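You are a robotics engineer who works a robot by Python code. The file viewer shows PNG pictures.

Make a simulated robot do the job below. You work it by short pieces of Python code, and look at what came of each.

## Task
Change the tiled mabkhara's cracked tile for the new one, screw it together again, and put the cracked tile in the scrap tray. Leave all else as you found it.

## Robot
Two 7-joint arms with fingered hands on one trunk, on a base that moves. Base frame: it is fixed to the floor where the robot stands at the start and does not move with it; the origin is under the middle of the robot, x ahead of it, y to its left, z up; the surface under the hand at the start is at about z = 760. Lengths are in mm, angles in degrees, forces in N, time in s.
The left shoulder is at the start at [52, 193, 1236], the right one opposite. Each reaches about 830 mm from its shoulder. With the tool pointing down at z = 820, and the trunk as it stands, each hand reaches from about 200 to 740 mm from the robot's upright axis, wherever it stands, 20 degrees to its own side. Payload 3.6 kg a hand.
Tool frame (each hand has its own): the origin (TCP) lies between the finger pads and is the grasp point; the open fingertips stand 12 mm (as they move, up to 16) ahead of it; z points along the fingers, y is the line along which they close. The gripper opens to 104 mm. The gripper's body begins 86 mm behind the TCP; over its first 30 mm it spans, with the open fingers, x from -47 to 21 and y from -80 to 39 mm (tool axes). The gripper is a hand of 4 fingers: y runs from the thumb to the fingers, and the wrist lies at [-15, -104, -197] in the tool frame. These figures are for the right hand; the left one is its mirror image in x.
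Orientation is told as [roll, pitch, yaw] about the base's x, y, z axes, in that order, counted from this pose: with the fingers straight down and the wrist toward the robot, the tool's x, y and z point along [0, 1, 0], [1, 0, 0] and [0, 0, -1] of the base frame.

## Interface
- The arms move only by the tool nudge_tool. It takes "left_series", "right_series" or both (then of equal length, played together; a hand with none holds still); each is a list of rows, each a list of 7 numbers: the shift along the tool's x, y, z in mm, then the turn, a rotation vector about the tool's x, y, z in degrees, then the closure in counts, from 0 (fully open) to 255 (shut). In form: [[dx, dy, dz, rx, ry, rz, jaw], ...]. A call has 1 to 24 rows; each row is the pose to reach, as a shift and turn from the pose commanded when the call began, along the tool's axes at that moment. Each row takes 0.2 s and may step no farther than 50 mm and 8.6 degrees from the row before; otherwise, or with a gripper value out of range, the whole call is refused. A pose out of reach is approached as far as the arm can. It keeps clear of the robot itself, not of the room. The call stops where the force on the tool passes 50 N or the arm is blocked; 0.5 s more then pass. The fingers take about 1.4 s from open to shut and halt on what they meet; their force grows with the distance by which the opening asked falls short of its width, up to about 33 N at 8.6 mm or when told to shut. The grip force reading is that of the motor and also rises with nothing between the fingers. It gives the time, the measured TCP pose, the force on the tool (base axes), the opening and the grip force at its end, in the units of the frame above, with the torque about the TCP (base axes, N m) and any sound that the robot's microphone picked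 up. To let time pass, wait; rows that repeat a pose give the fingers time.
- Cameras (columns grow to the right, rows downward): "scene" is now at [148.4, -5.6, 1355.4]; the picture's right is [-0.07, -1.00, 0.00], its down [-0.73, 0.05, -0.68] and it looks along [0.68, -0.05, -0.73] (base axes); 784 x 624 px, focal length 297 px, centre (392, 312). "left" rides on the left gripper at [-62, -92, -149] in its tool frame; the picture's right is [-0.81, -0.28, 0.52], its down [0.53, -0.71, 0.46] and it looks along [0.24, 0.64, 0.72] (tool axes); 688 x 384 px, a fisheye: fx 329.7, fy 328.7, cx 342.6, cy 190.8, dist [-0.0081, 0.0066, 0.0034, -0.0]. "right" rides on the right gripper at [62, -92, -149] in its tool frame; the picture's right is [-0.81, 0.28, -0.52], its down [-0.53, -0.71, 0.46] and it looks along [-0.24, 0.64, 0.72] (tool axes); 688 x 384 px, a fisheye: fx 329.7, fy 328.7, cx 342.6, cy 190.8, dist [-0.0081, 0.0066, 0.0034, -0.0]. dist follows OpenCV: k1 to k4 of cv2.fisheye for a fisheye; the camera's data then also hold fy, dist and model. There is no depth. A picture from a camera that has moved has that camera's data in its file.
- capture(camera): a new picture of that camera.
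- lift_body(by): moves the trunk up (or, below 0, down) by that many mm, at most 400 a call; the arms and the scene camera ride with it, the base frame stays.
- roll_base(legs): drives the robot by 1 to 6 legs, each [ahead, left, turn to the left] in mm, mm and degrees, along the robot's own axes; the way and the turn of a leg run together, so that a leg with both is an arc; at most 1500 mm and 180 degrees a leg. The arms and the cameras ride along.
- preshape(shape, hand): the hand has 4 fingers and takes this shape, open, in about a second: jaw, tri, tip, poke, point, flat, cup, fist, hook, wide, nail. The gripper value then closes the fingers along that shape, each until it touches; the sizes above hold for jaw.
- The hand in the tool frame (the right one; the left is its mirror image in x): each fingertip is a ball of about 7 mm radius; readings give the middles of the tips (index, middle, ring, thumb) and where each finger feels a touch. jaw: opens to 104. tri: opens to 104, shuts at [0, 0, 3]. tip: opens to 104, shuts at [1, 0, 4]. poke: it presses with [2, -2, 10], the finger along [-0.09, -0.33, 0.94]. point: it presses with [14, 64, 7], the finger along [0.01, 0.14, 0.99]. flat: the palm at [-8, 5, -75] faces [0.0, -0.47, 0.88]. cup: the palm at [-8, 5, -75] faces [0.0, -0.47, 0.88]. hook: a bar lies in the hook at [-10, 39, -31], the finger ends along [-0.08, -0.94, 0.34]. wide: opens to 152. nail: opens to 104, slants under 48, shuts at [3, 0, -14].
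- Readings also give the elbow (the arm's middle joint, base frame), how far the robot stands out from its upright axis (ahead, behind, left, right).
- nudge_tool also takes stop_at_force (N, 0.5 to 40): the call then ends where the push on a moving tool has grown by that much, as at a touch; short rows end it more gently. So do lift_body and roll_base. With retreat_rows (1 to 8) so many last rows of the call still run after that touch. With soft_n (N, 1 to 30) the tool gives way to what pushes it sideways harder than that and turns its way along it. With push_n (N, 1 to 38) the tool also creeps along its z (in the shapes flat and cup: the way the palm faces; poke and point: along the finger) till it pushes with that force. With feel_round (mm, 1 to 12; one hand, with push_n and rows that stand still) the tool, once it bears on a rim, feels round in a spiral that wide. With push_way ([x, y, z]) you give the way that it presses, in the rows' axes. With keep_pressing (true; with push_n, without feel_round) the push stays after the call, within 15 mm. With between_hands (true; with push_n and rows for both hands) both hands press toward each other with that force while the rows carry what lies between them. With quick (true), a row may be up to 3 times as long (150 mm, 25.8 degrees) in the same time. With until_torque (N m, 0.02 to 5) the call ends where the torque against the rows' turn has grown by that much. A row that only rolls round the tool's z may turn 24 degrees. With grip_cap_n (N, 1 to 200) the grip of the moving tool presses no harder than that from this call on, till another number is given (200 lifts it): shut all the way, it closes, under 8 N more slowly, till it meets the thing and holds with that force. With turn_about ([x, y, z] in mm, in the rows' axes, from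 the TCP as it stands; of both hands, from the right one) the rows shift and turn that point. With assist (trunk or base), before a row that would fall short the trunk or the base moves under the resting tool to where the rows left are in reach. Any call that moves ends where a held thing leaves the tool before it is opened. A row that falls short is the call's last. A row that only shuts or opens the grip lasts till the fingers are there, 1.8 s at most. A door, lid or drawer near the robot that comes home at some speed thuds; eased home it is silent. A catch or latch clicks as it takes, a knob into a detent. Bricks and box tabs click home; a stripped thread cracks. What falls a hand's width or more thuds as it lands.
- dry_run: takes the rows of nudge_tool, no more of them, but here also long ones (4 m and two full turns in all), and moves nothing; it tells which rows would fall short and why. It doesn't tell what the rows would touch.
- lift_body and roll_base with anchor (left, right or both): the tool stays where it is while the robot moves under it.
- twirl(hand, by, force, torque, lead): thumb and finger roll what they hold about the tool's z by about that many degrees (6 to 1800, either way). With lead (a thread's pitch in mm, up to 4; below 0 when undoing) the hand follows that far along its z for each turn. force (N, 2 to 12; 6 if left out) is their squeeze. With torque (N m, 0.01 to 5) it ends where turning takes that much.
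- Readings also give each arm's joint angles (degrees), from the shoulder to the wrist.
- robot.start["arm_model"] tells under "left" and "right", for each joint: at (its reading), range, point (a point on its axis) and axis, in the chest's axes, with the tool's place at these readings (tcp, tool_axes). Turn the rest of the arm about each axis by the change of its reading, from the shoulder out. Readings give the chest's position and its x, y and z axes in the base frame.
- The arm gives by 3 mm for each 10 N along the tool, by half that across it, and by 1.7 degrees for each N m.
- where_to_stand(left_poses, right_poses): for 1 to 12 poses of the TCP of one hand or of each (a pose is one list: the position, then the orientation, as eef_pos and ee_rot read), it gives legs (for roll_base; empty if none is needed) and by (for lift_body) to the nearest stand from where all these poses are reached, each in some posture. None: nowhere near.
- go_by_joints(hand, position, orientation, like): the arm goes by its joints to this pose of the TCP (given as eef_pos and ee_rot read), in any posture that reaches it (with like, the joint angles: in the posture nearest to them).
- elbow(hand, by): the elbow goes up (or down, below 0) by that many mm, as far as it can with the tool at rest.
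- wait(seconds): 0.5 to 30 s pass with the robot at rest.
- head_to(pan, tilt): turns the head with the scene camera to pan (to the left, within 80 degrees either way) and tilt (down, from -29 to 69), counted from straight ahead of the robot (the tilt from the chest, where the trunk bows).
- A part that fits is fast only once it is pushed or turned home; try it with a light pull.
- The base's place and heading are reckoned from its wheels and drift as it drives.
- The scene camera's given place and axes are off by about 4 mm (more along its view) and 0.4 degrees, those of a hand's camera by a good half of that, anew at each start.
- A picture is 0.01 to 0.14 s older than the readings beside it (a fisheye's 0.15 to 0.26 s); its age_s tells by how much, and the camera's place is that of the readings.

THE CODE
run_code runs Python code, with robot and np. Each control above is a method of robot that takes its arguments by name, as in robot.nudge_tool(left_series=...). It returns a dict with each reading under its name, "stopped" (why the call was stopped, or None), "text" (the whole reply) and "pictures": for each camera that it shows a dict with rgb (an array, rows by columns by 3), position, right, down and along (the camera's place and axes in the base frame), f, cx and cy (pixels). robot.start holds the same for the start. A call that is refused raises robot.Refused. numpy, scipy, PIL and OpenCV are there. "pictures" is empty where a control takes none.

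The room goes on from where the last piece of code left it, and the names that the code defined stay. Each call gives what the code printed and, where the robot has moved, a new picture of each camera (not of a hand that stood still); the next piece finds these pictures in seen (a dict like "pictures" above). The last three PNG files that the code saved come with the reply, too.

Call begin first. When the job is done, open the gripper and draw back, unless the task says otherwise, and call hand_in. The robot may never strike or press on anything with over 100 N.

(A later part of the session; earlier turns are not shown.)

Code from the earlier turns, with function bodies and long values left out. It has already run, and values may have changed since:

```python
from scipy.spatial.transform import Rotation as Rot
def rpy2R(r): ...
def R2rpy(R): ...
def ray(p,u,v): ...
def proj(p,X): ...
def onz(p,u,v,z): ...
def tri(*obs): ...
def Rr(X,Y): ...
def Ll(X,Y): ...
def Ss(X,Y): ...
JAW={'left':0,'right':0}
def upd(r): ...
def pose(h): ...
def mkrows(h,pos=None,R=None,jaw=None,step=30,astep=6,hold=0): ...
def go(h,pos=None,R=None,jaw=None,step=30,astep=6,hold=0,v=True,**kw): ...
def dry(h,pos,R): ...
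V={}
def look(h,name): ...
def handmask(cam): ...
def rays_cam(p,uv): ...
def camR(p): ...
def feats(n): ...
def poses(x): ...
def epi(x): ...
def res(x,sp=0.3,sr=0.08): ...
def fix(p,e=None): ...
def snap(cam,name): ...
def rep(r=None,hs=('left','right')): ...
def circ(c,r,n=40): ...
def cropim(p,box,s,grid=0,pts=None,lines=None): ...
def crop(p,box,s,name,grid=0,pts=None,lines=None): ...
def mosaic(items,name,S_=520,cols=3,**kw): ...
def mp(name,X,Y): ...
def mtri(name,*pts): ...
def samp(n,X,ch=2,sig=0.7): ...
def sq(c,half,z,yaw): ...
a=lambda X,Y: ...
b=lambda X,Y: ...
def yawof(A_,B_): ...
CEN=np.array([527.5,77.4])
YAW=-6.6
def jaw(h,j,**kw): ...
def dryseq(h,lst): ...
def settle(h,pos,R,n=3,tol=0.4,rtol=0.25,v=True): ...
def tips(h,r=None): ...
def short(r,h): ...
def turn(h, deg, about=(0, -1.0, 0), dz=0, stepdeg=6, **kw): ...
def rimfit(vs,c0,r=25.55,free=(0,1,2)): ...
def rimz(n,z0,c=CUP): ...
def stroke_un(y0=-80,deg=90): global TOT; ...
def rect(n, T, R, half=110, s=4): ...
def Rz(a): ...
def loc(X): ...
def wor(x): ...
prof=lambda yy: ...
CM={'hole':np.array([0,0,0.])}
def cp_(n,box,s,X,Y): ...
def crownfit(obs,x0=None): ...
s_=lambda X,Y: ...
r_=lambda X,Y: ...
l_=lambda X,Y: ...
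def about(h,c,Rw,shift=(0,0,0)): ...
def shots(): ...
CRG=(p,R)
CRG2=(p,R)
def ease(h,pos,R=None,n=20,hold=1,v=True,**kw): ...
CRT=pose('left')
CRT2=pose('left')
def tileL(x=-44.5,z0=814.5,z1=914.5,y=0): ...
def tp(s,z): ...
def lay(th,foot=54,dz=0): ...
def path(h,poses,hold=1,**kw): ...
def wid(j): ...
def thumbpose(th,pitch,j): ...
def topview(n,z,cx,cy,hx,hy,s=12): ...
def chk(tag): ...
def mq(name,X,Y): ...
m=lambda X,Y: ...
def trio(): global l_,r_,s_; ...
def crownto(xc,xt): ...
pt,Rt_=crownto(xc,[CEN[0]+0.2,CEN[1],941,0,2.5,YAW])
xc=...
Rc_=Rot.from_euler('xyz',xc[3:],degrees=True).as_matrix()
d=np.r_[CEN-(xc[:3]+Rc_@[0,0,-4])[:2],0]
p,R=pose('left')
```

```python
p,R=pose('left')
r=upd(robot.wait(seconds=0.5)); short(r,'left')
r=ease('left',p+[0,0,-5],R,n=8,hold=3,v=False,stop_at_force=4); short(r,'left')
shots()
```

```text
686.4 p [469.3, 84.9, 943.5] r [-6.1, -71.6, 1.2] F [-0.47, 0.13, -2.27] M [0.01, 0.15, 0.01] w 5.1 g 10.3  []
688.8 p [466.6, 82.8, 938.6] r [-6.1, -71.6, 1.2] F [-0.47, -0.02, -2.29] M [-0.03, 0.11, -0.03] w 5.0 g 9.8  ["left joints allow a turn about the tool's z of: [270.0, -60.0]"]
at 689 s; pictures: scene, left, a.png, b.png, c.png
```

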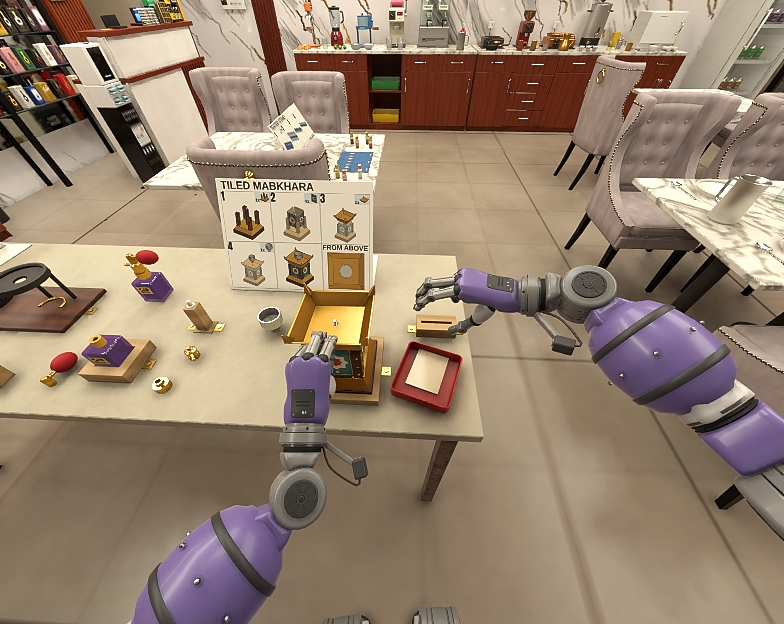

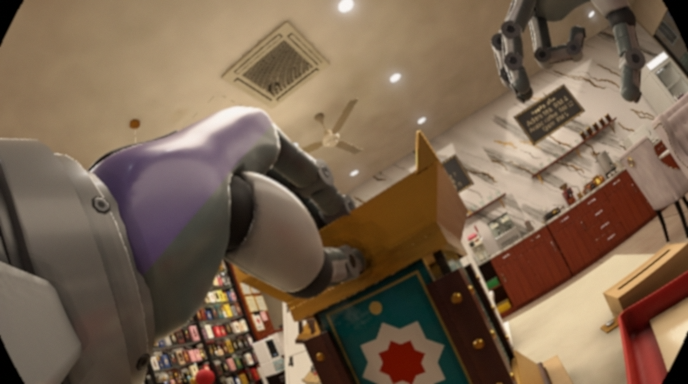

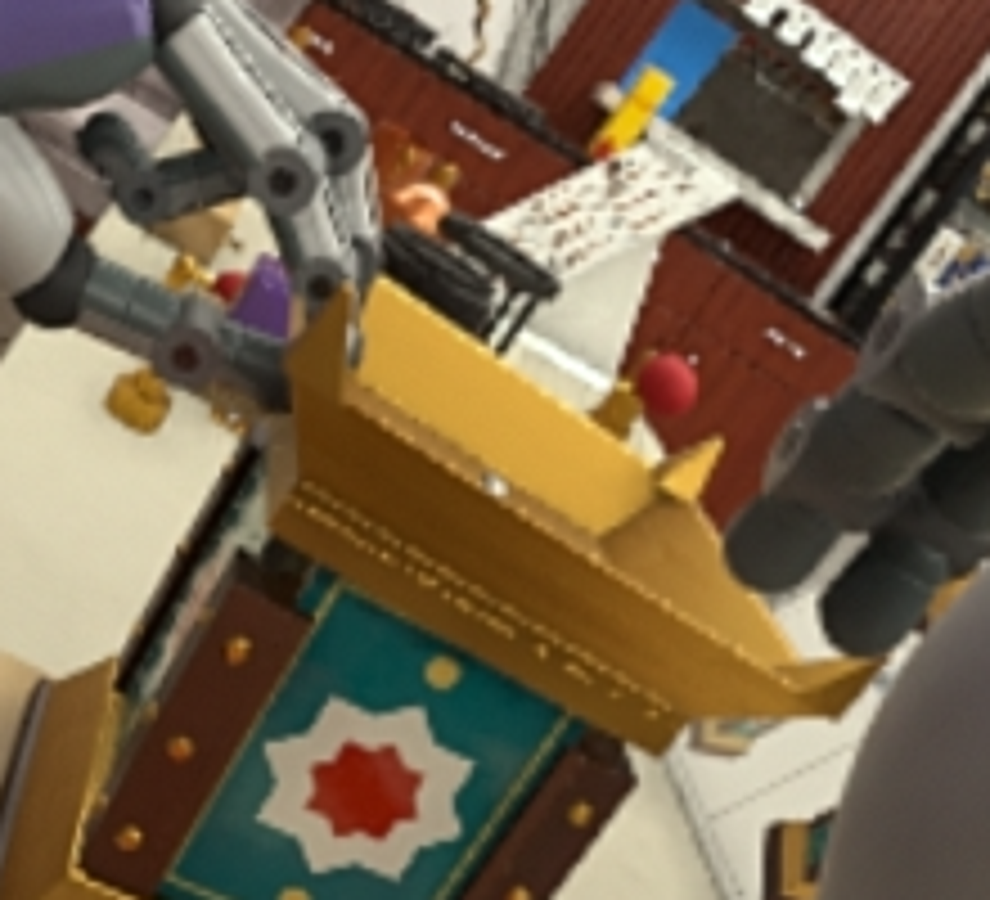

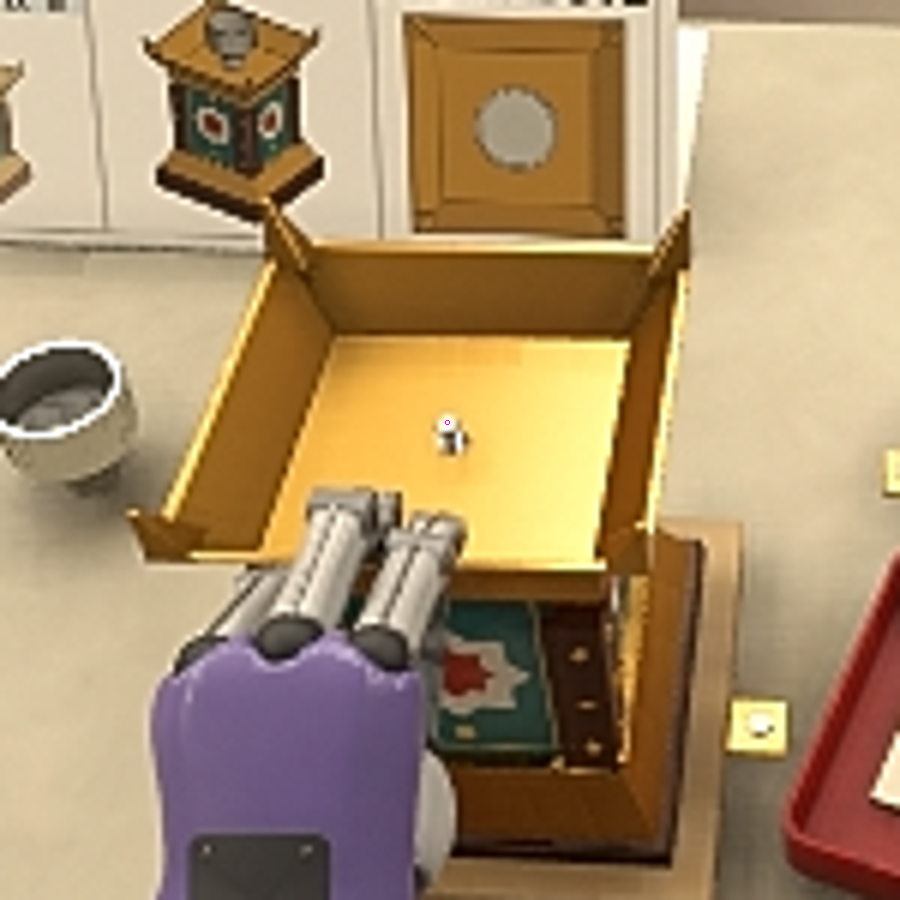

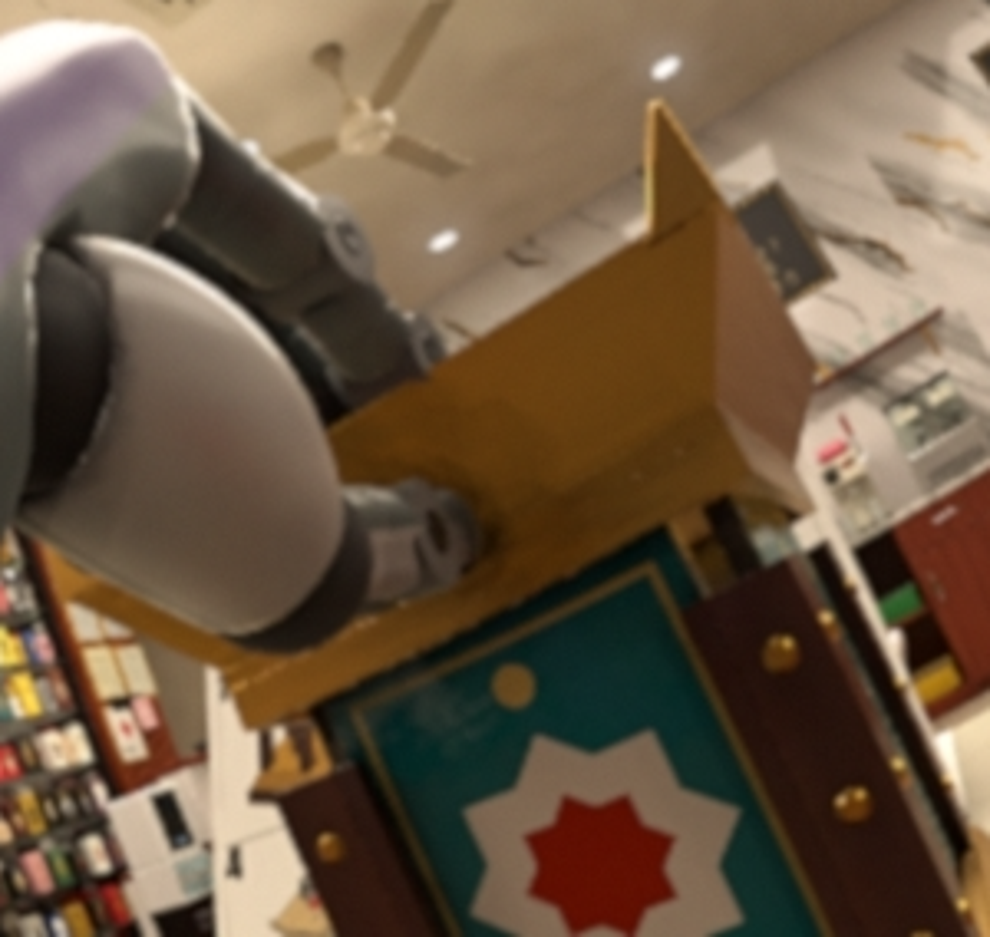

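```python
p,R=pose('left')
r=ease('left',p+[0.5,0.5,-4],R,n=8,hold=3,v=False,stop_at_force=4); short(r,'left')
shots()
```

```text
691.6 p [467.6, 83.6, 934.9] r [-6.1, -71.6, 1.4] F [-2.84, 0.1, -0.97] M [-0.01, 0.14, -0.03] w 5.0 g 10.3  ["left joints allow a turn about the tool's z of: [60.0, -60.0]"]
at 692 s; pictures: scene, left, a.png, b.png, c.png
```

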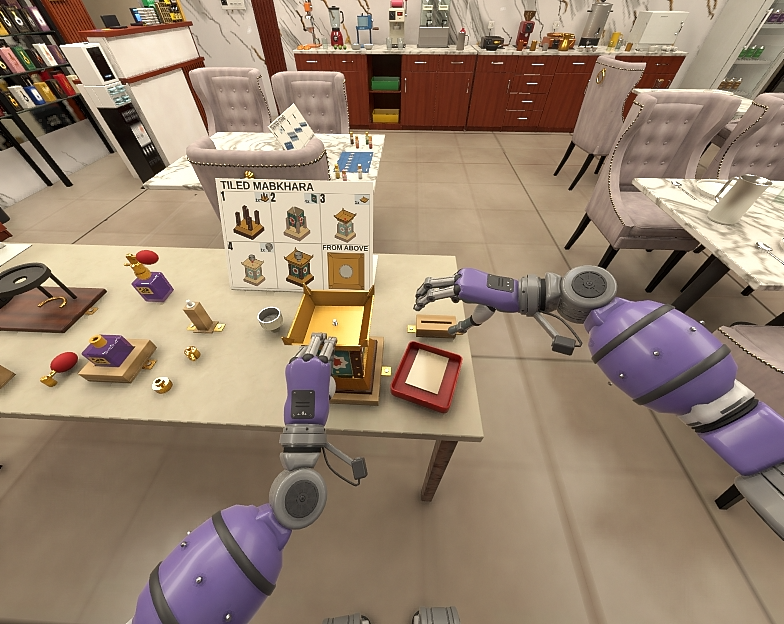

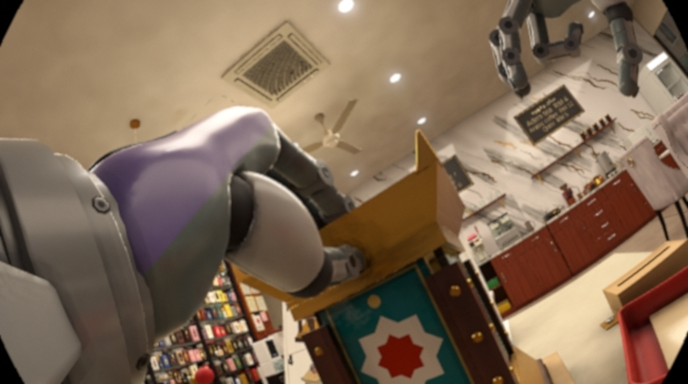

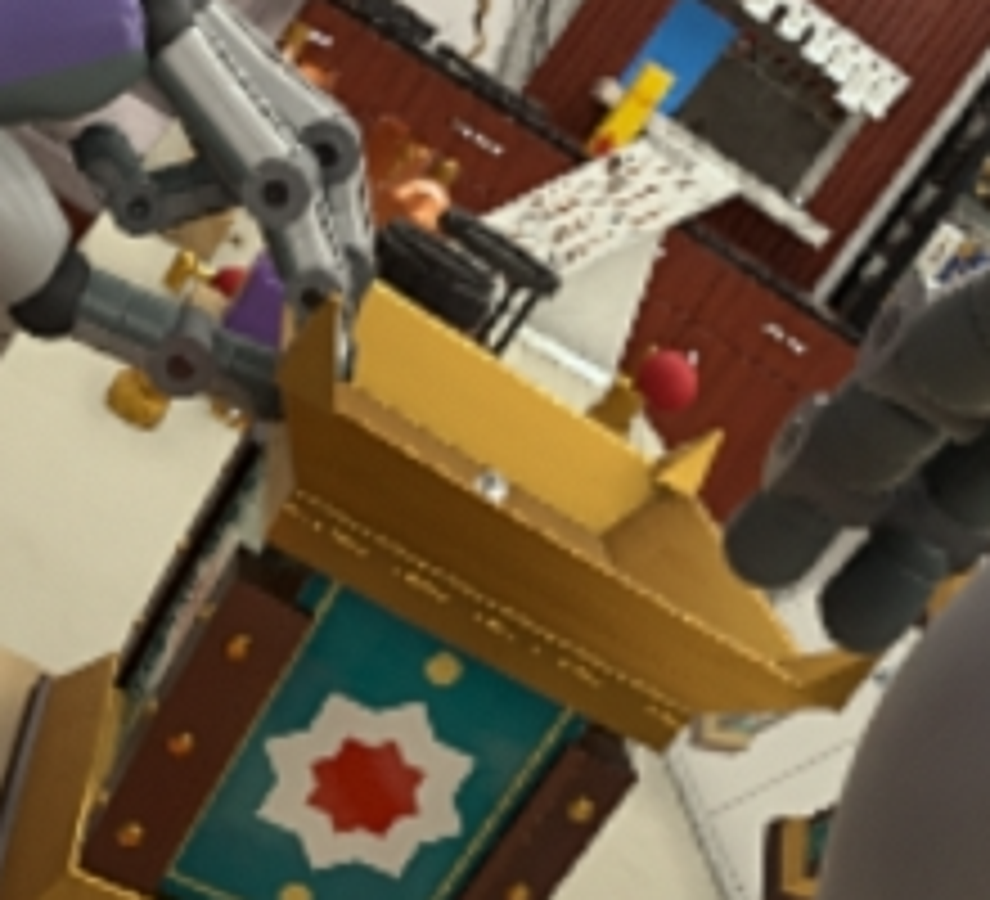

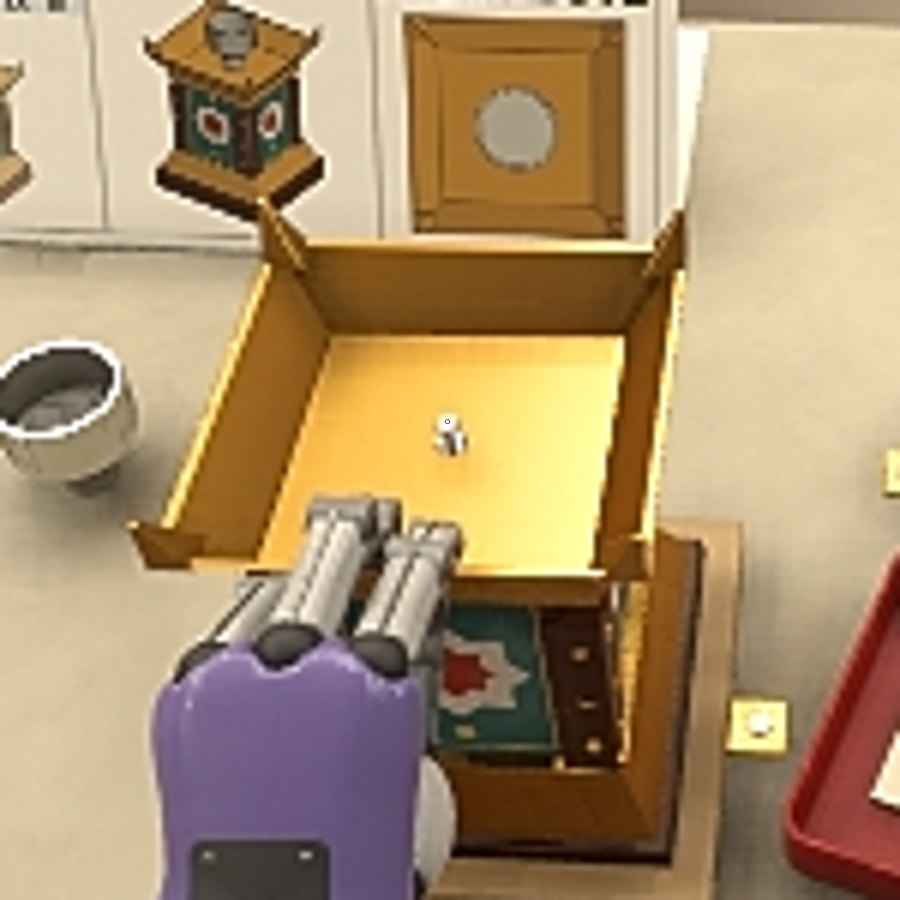

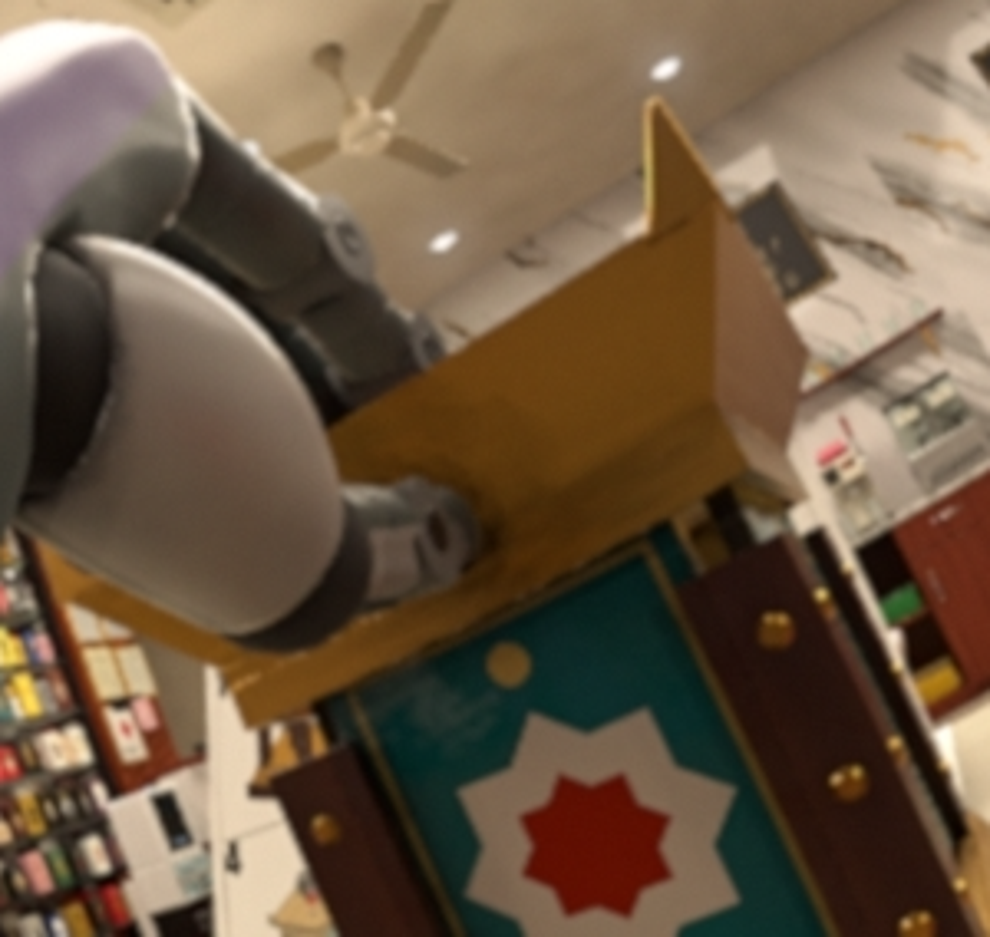

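```python
r=upd(robot.wait(seconds=0.5)); short(r,'left')
p,R=pose('left')
r=ease('left',p+[-1.0,0,-2.5],R,n=8,hold=3,v=False,stop_at_force=4); short(r,'left')
shots()
```

```text
692.6 p [467.6, 83.5, 934.9] r [-6.2, -71.6, 1.4] F [-2.58, 0.46, -1.53] M [0.04, 0.1, -0.02] w 5.0 g 9.2  []
695.0 p [466.4, 82.8, 929.7] r [-6.2, -71.6, 1.5] F [-0.4, 0.38, -1.11] M [0.02, 0.04, 0.02] w 4.3 g 10.5  ["left joints allow a turn about the tool's z of: [270.0, -60.0]"]
at 696 s; pictures: scene, left, a.png, b.png, c.png
```

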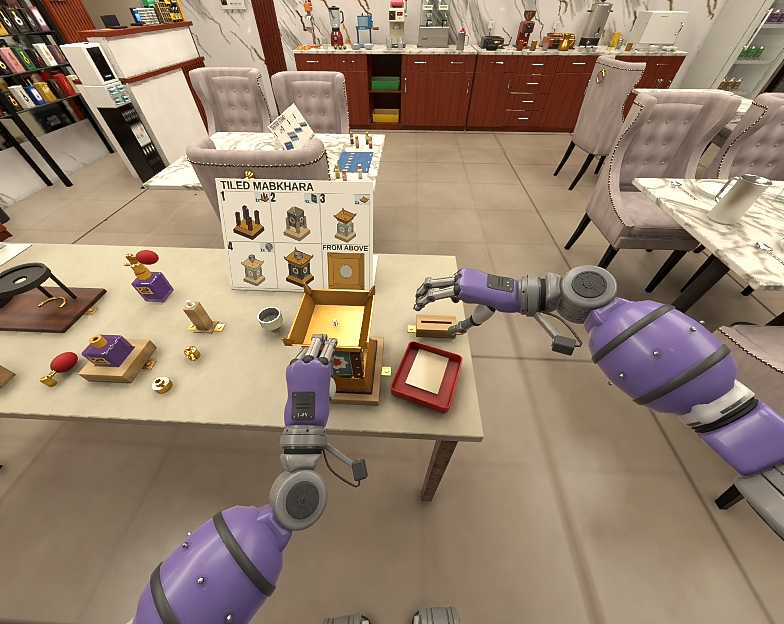

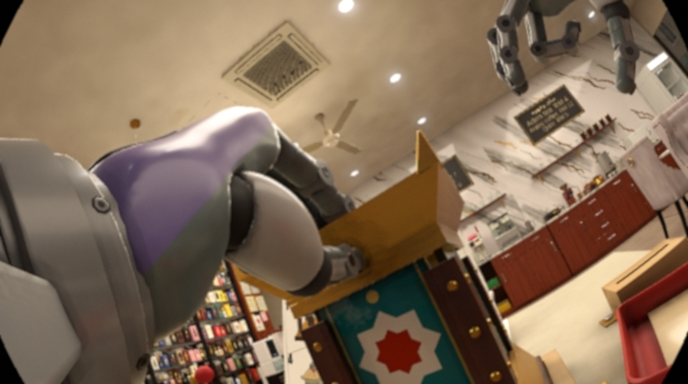

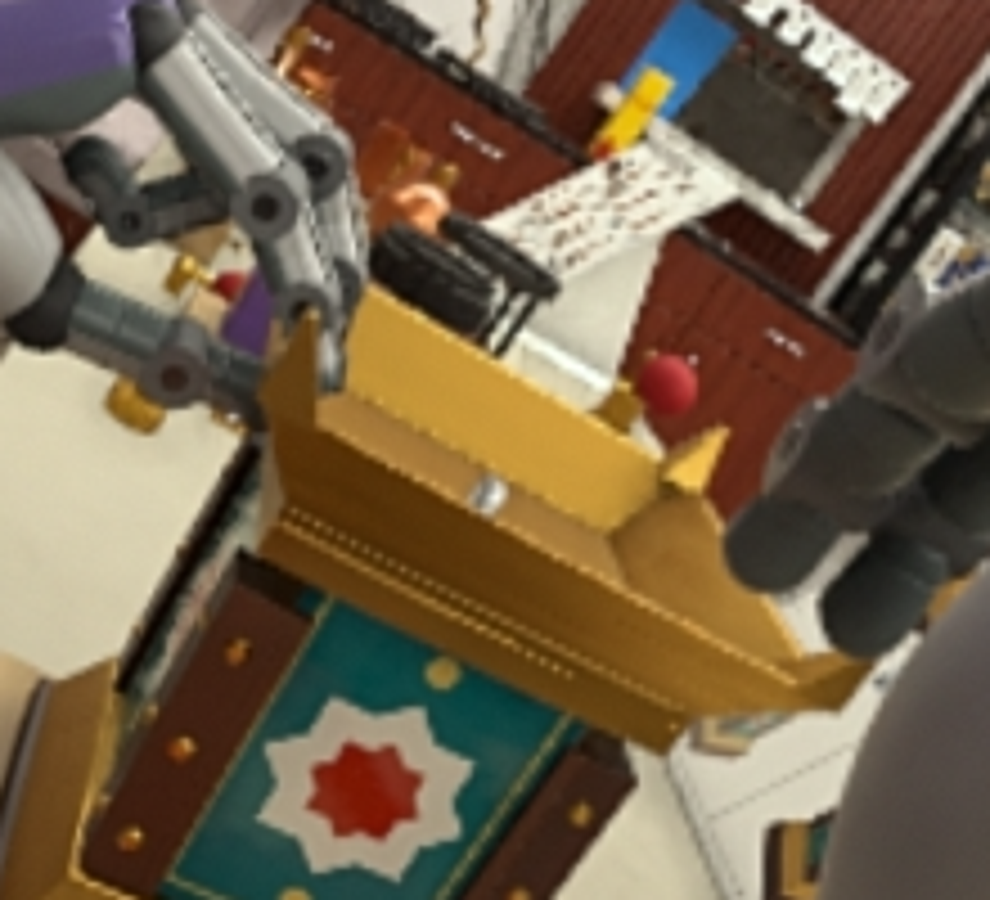

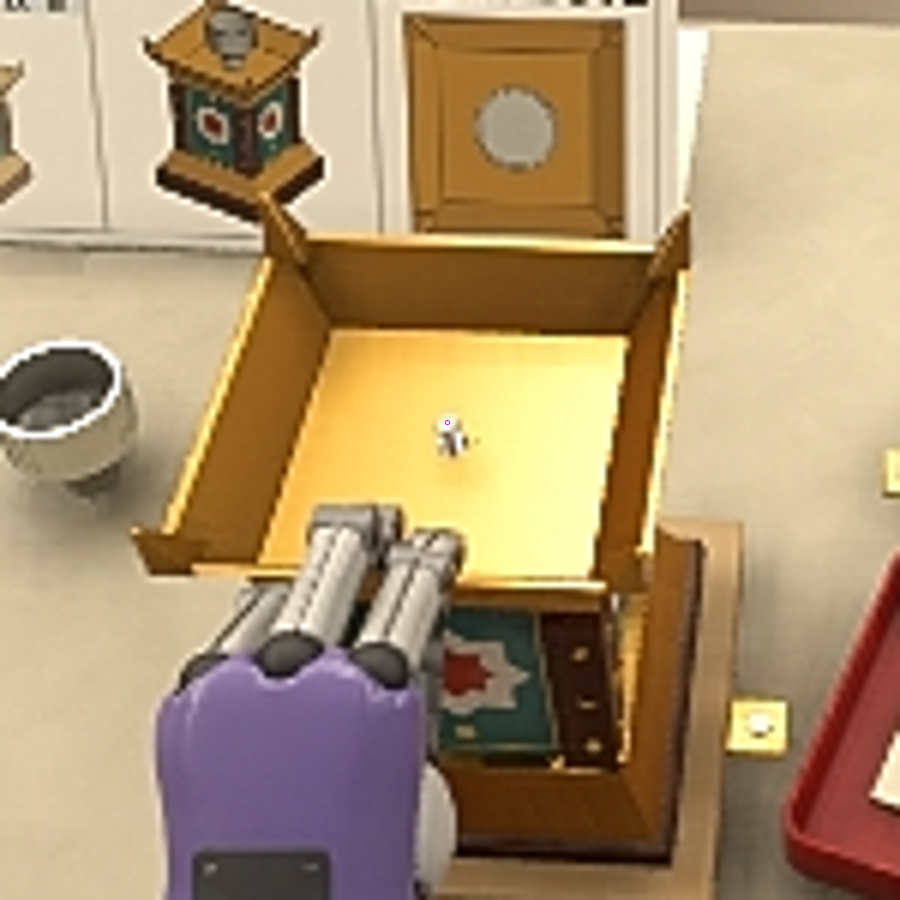

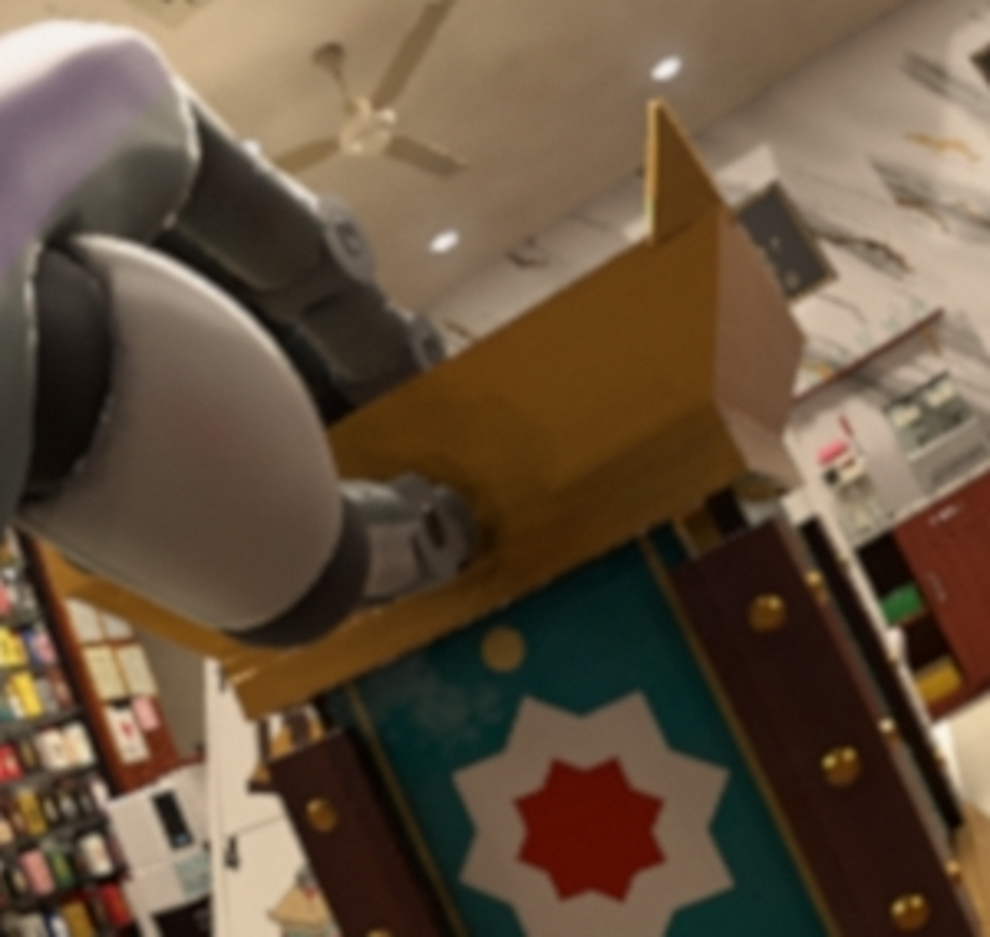

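```python
print(CM, CRG, CRG2, CRT, CRT2)
print(V['cupdown']['position'], V['c0']['position'],V['re']['position'],V['cr0']['position'], V['cr0s']['position'],V['sc9']['position'],V['sd']['position'], V['s0']['position'],V['se']['position'])
def CMw(x):
    R=Rot.from_euler('xyz',x[3:],degrees=True).as_matrix(); return [x[:3]+R@v for v in CM.values()]
x0=np.array([527.5,77.4,921.5,0,0,YAW])
c=wor([0,0,925])
mosaic([('re',c,85),('se',c,95),('s0',c,95),('le',wor([-50,0,915]),70)],'a.png',S_=760,cols=2,lines=[sq(CEN,53,908.5,YAW)],pts=CMw(x0))
```

```text
{'hole': array([0., 0., 0.]), 'spFL': array([70.7, 70.9, 41. ]), 'flFL': array([50.1, 50.1,  0. ]), 'sbFL': array([ 53.,  53., -13.]), 'stFL': array([53. , 53. , -1.5]), 'spFR': array([ 70.7, -70.9,  41. ]), 'flFR': array([ 50.1, -50.1,   0. ]), 'sbFR': array([ 53., -53., -13.]), 'stFR': array([ 53. , -53. ,  -1.5]), 'spNR': array([-70.7, -70.9,  41. ]), 'flNR': array([-50.1, -50.1,   0. ]), 'sbNR': array([-53., -53., -13.]), 'stNR': array([-53. , -53. ,  -1.5]), 'spNL': array([-70.7,  70.9,  41. ]), 'flNL': array([-50.1,  50.1,   0. ]), 'sbNL': array([-53.,  53., -13.]), 'stNL': array([-53. ,  53. ,  -1.5])} (array([469. ,  85.3, 929.5]), array([[ 0.11105525,  0.64420588,  0.75674667],
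       [ 0.99381359, -0.07112099, -0.08530154],
       [-0.00113118,  0.76153831, -0.64811891]])) (array([467.6,  84.6, 931.4]), array([[ 0.11052565,  0.37991179,  0.91839595],
       [ 0.99386519, -0.04597438, -0.10058994],
       [ 0.00400738,  0.92387953, -0.38266245]])) (array([460.4, 305. , 780.6]), array([[ 0.11208221,  0.56408051,  0.81807747],
       [ 0.99369696, -0.06526634, -0.09114085],
       [ 0.00198214,  0.82313637, -0.56784029]])) (array([460.3, 305.6, 782.3]), array([[ 0.11390038,  0.6896272 ,  0.71515105],
       [ 0.99347368, -0.08345406, -0.07775259],
       [ 0.00606196,  0.7193398 , -0.69463192]]))
[420.0979624  275.51175764 950.98090641] [ 386.44506245 -235.81037625 1001.48988739] [ 385.16590839 -246.10604704 1025.3886408 ] [255.23040198 266.73770812 851.68816619] [ 147.87777861   -7.29925947 1355.07258573] [ 147.57778919   -7.19925996 1356.07267941] [ 147.47785166   -7.19928031 1356.07282435] [ 147.67055635   -7.31625274 1355.47331159] [ 147.97777861   -7.19925947 1354.87258573]
at 696 s; pictures: a.png
```

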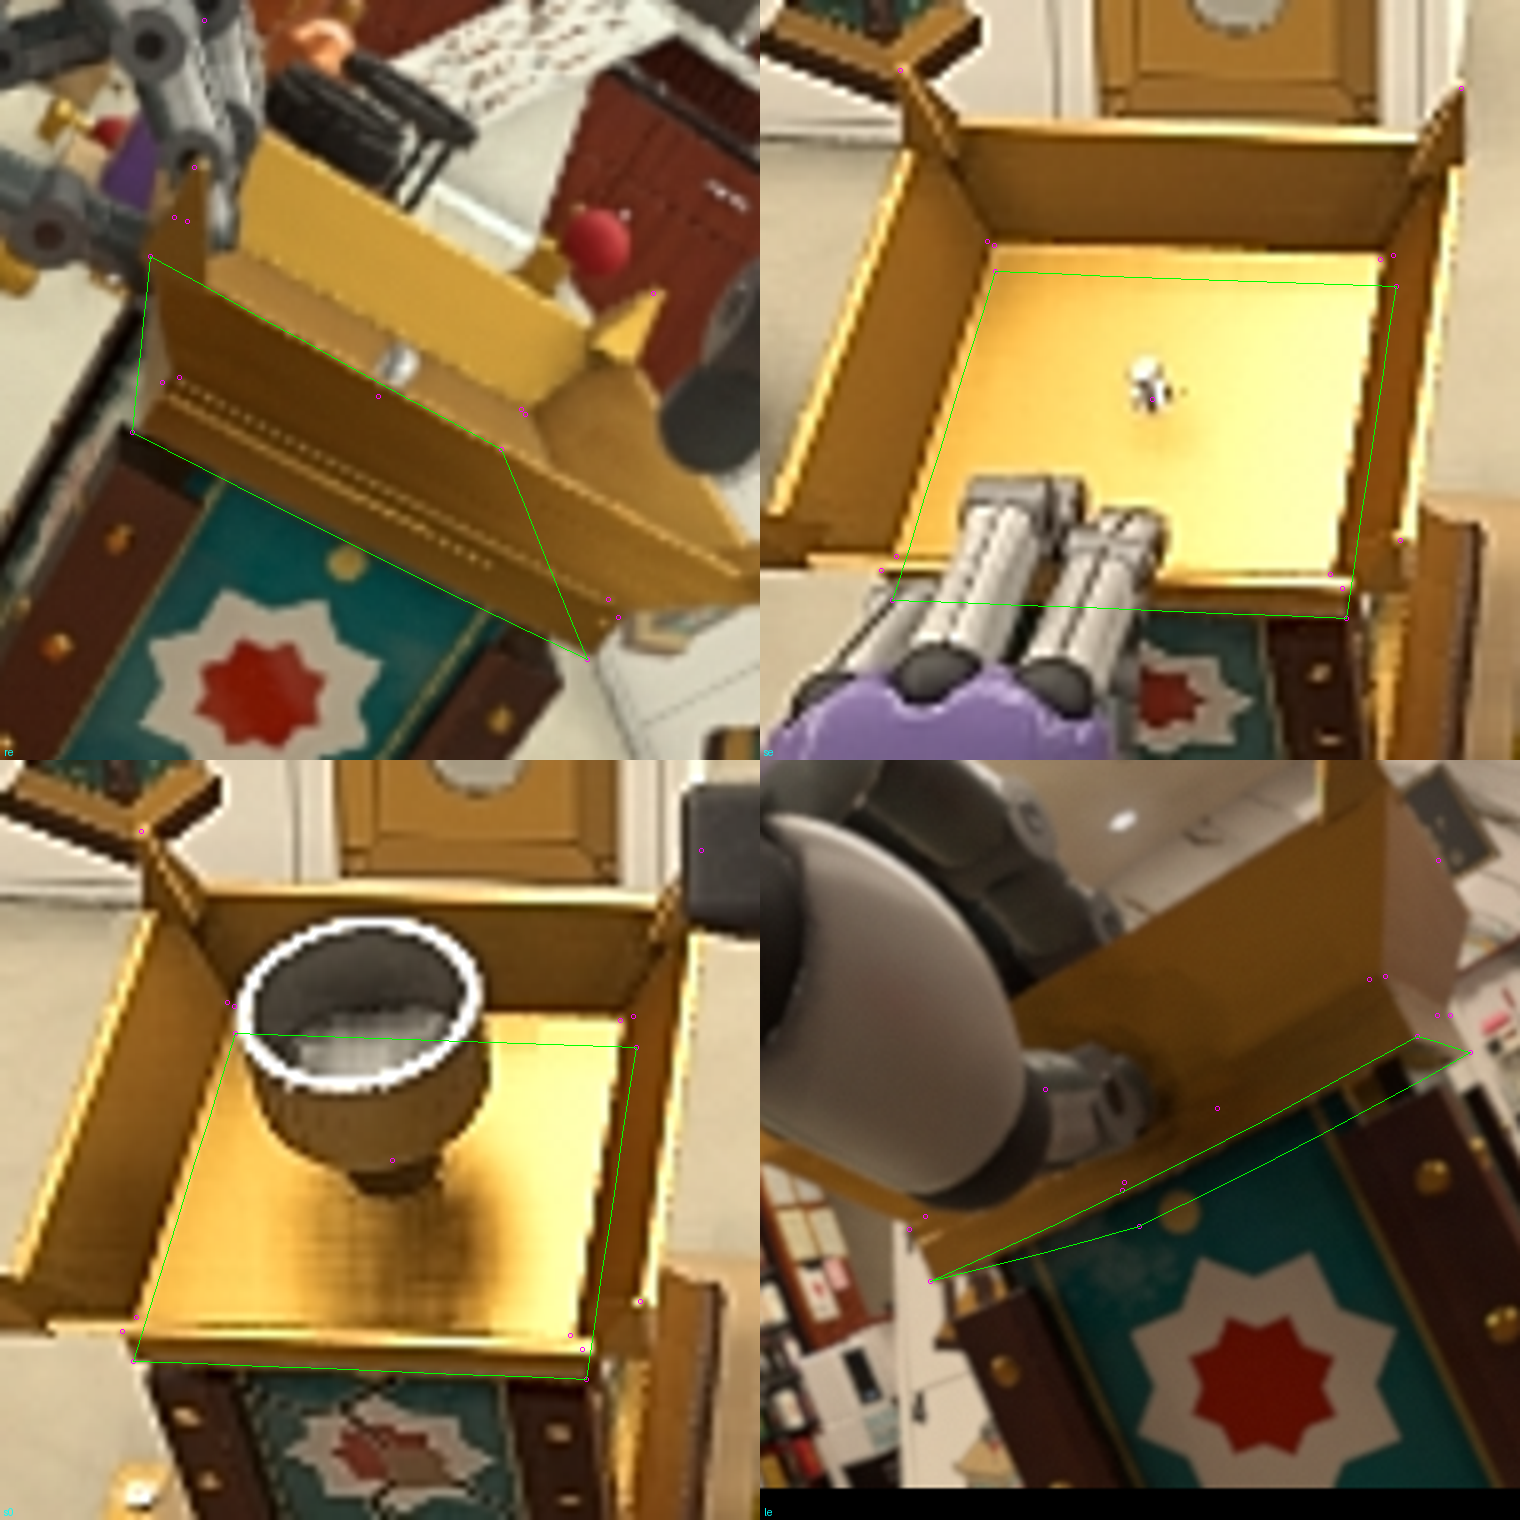

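```python
t=tips('left'); print(t)
try: print([loc(q).round(1) for q in t])
except Exception as e: print(e)
r=jaw('left',255,grip_cap_n=3); short(r,'left')
rows=[[0,0,0,2*(i+1),0,0,255] for i in range(6)]; rows+=[rows[-1]]*3
r=upd(robot.nudge_tool(left_series=rows,turn_about=[0,2,2],stop_at_force=4)); short(r,'left')
shots()
```

```text
[[470.60565413  74.96084422 935.85224431]
 [473.1119066   91.55885954 936.77125797]
 [405.56165174 112.98129727 945.13679618]
 [466.68405707  81.75255759 923.18600154]]
[array([-56.2,  -9. , 935.9]), array([-55.7,   7.8, 936.8]), array([-125.2,   21.3,  945.1]), array([-60.9,  -2.7, 923.2])]
696.6 p [466.5, 82.9, 929.9] r [-6.2, -71.7, 1.4] F [-0.62, -0.25, -0.72] M [-0.05, 0.02, 0.01] w 5.6 g 3.6  ["left joints allow a turn about the tool's z of: [270.0, -60.0]"]
698.5 p [466.3, 83.1, 932.0] r [-3.4, -59.7, -1.6] F [0.09, -0.17, -0.69] M [0.02, -0.01, 0.03] w 5.3 g 3.6  ["left joints allow a turn about the tool's z of: [290.0, -40.0]"]
at 699 s; pictures: scene, left, a.png, b.png, c.png
```

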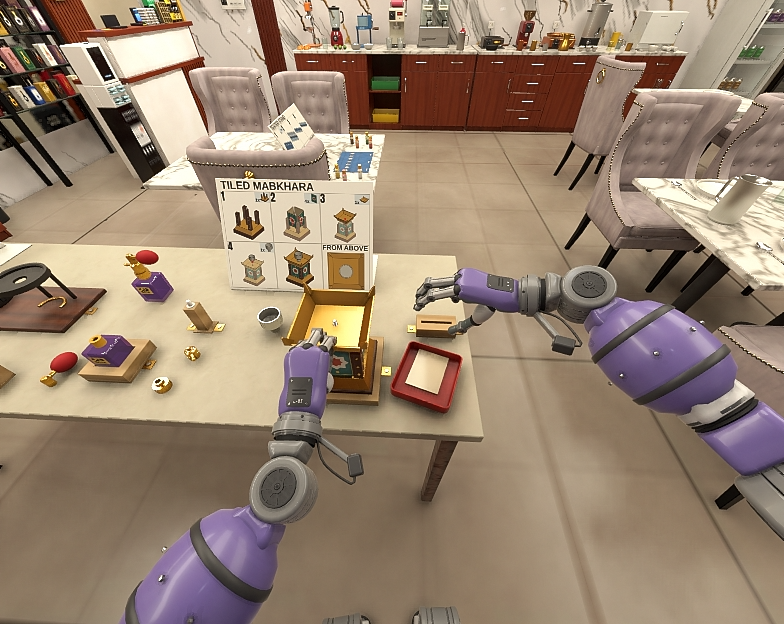

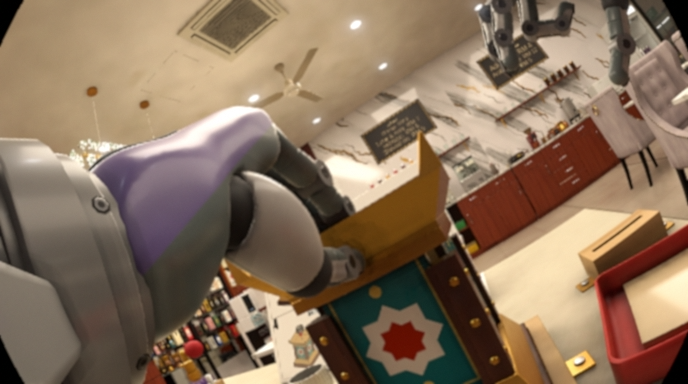

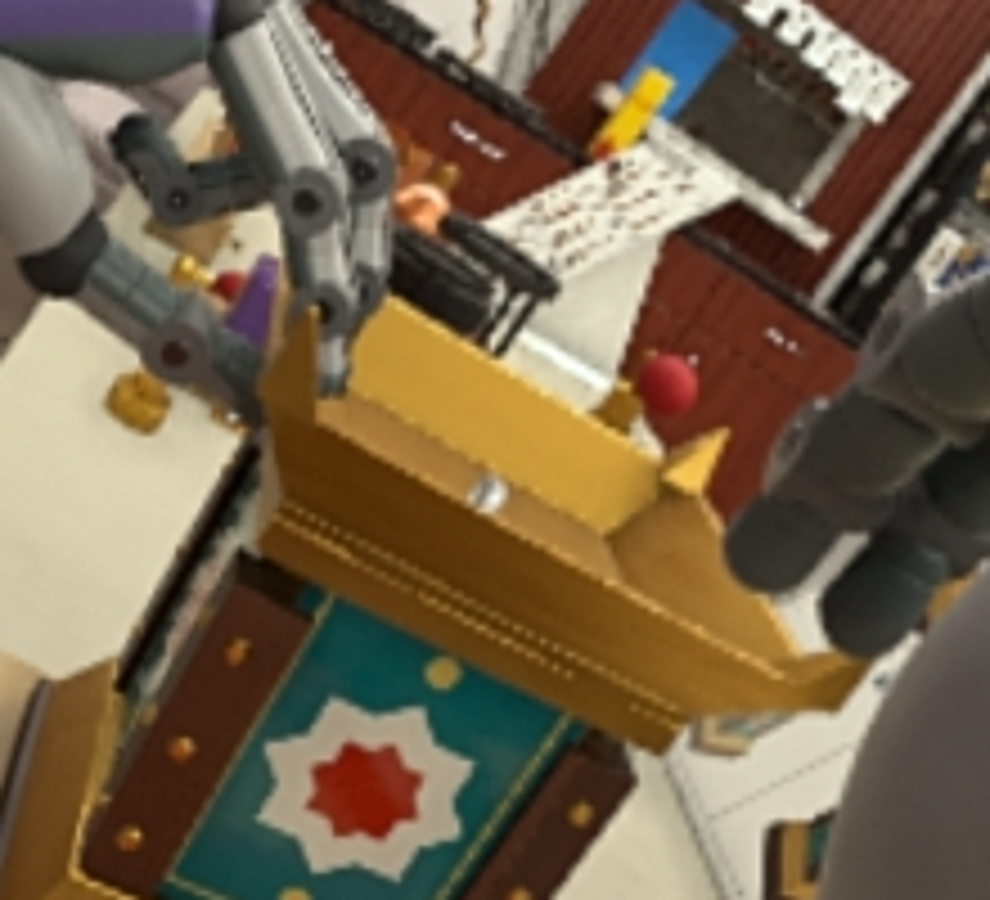

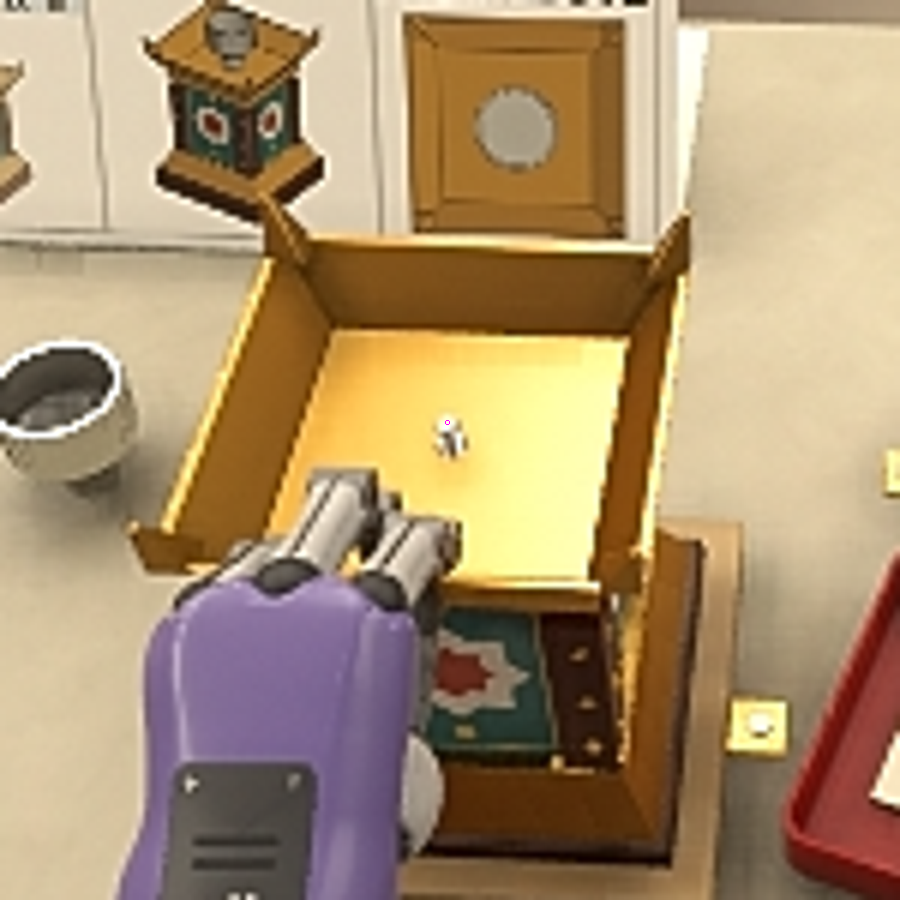

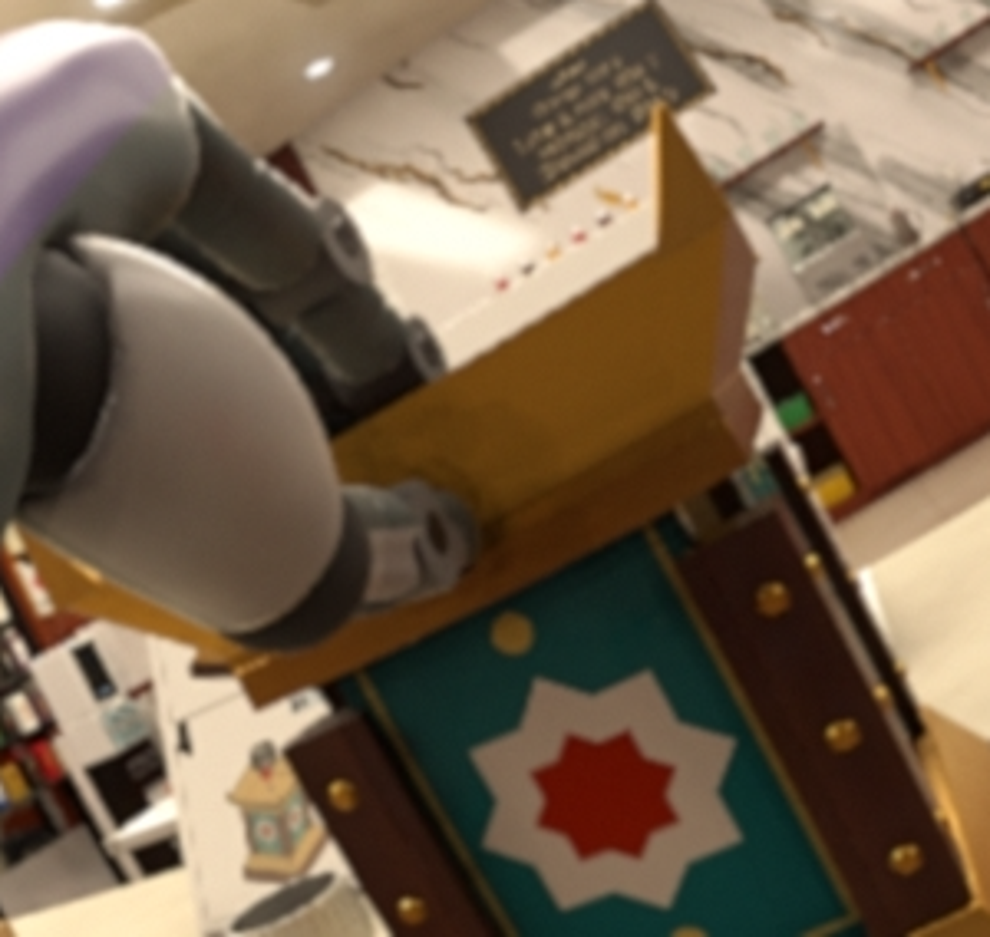

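```python
rows=[[0,0,0,2*(i+1),0,0,255] for i in range(4)]; rows+=[rows[-1]]*3
r=upd(robot.nudge_tool(left_series=rows,turn_about=[0,2,2],stop_at_force=4)); short(r,'left')
rows=[[0,0,0,0,0,0,j] for j in (248,242,235,228,220,210,200,190,185,185)]
r=upd(robot.nudge_tool(left_series=rows)); JAW['left']=185; short(r,'left')
print([loc(q).round(1) for q in tips('left')])
shots()
```

```text
700.9 p [466.4, 83.6, 932.4] r [-2.8, -51.9, -2.0] F [0.2, -0.12, -0.29] M [0.0, 0.01, 0.0] w 4.5 g 3.1  ["left joints allow a turn about the tool's z of: [300.0, -30.0]"]
704.3 p [467.7, 84.9, 931.0] r [-2.9, -51.4, -1.9] F [-0.04, -0.1, 0.12] M [0.01, 0.0, -0.01] w 26.9 g 0.1  ["left joints allow a turn about the tool's z of: [300.0, -30.0]"]
[array([-43.3,  -6.9, 945.1]), array([-44.8,  10.7, 944.9]), array([-109.5,   24.2,  959.6]), array([-7.160e+01,  4.000e-01,  9.116e+02])]
at 705 s; pictures: scene, left, a.png, b.png, c.png
```

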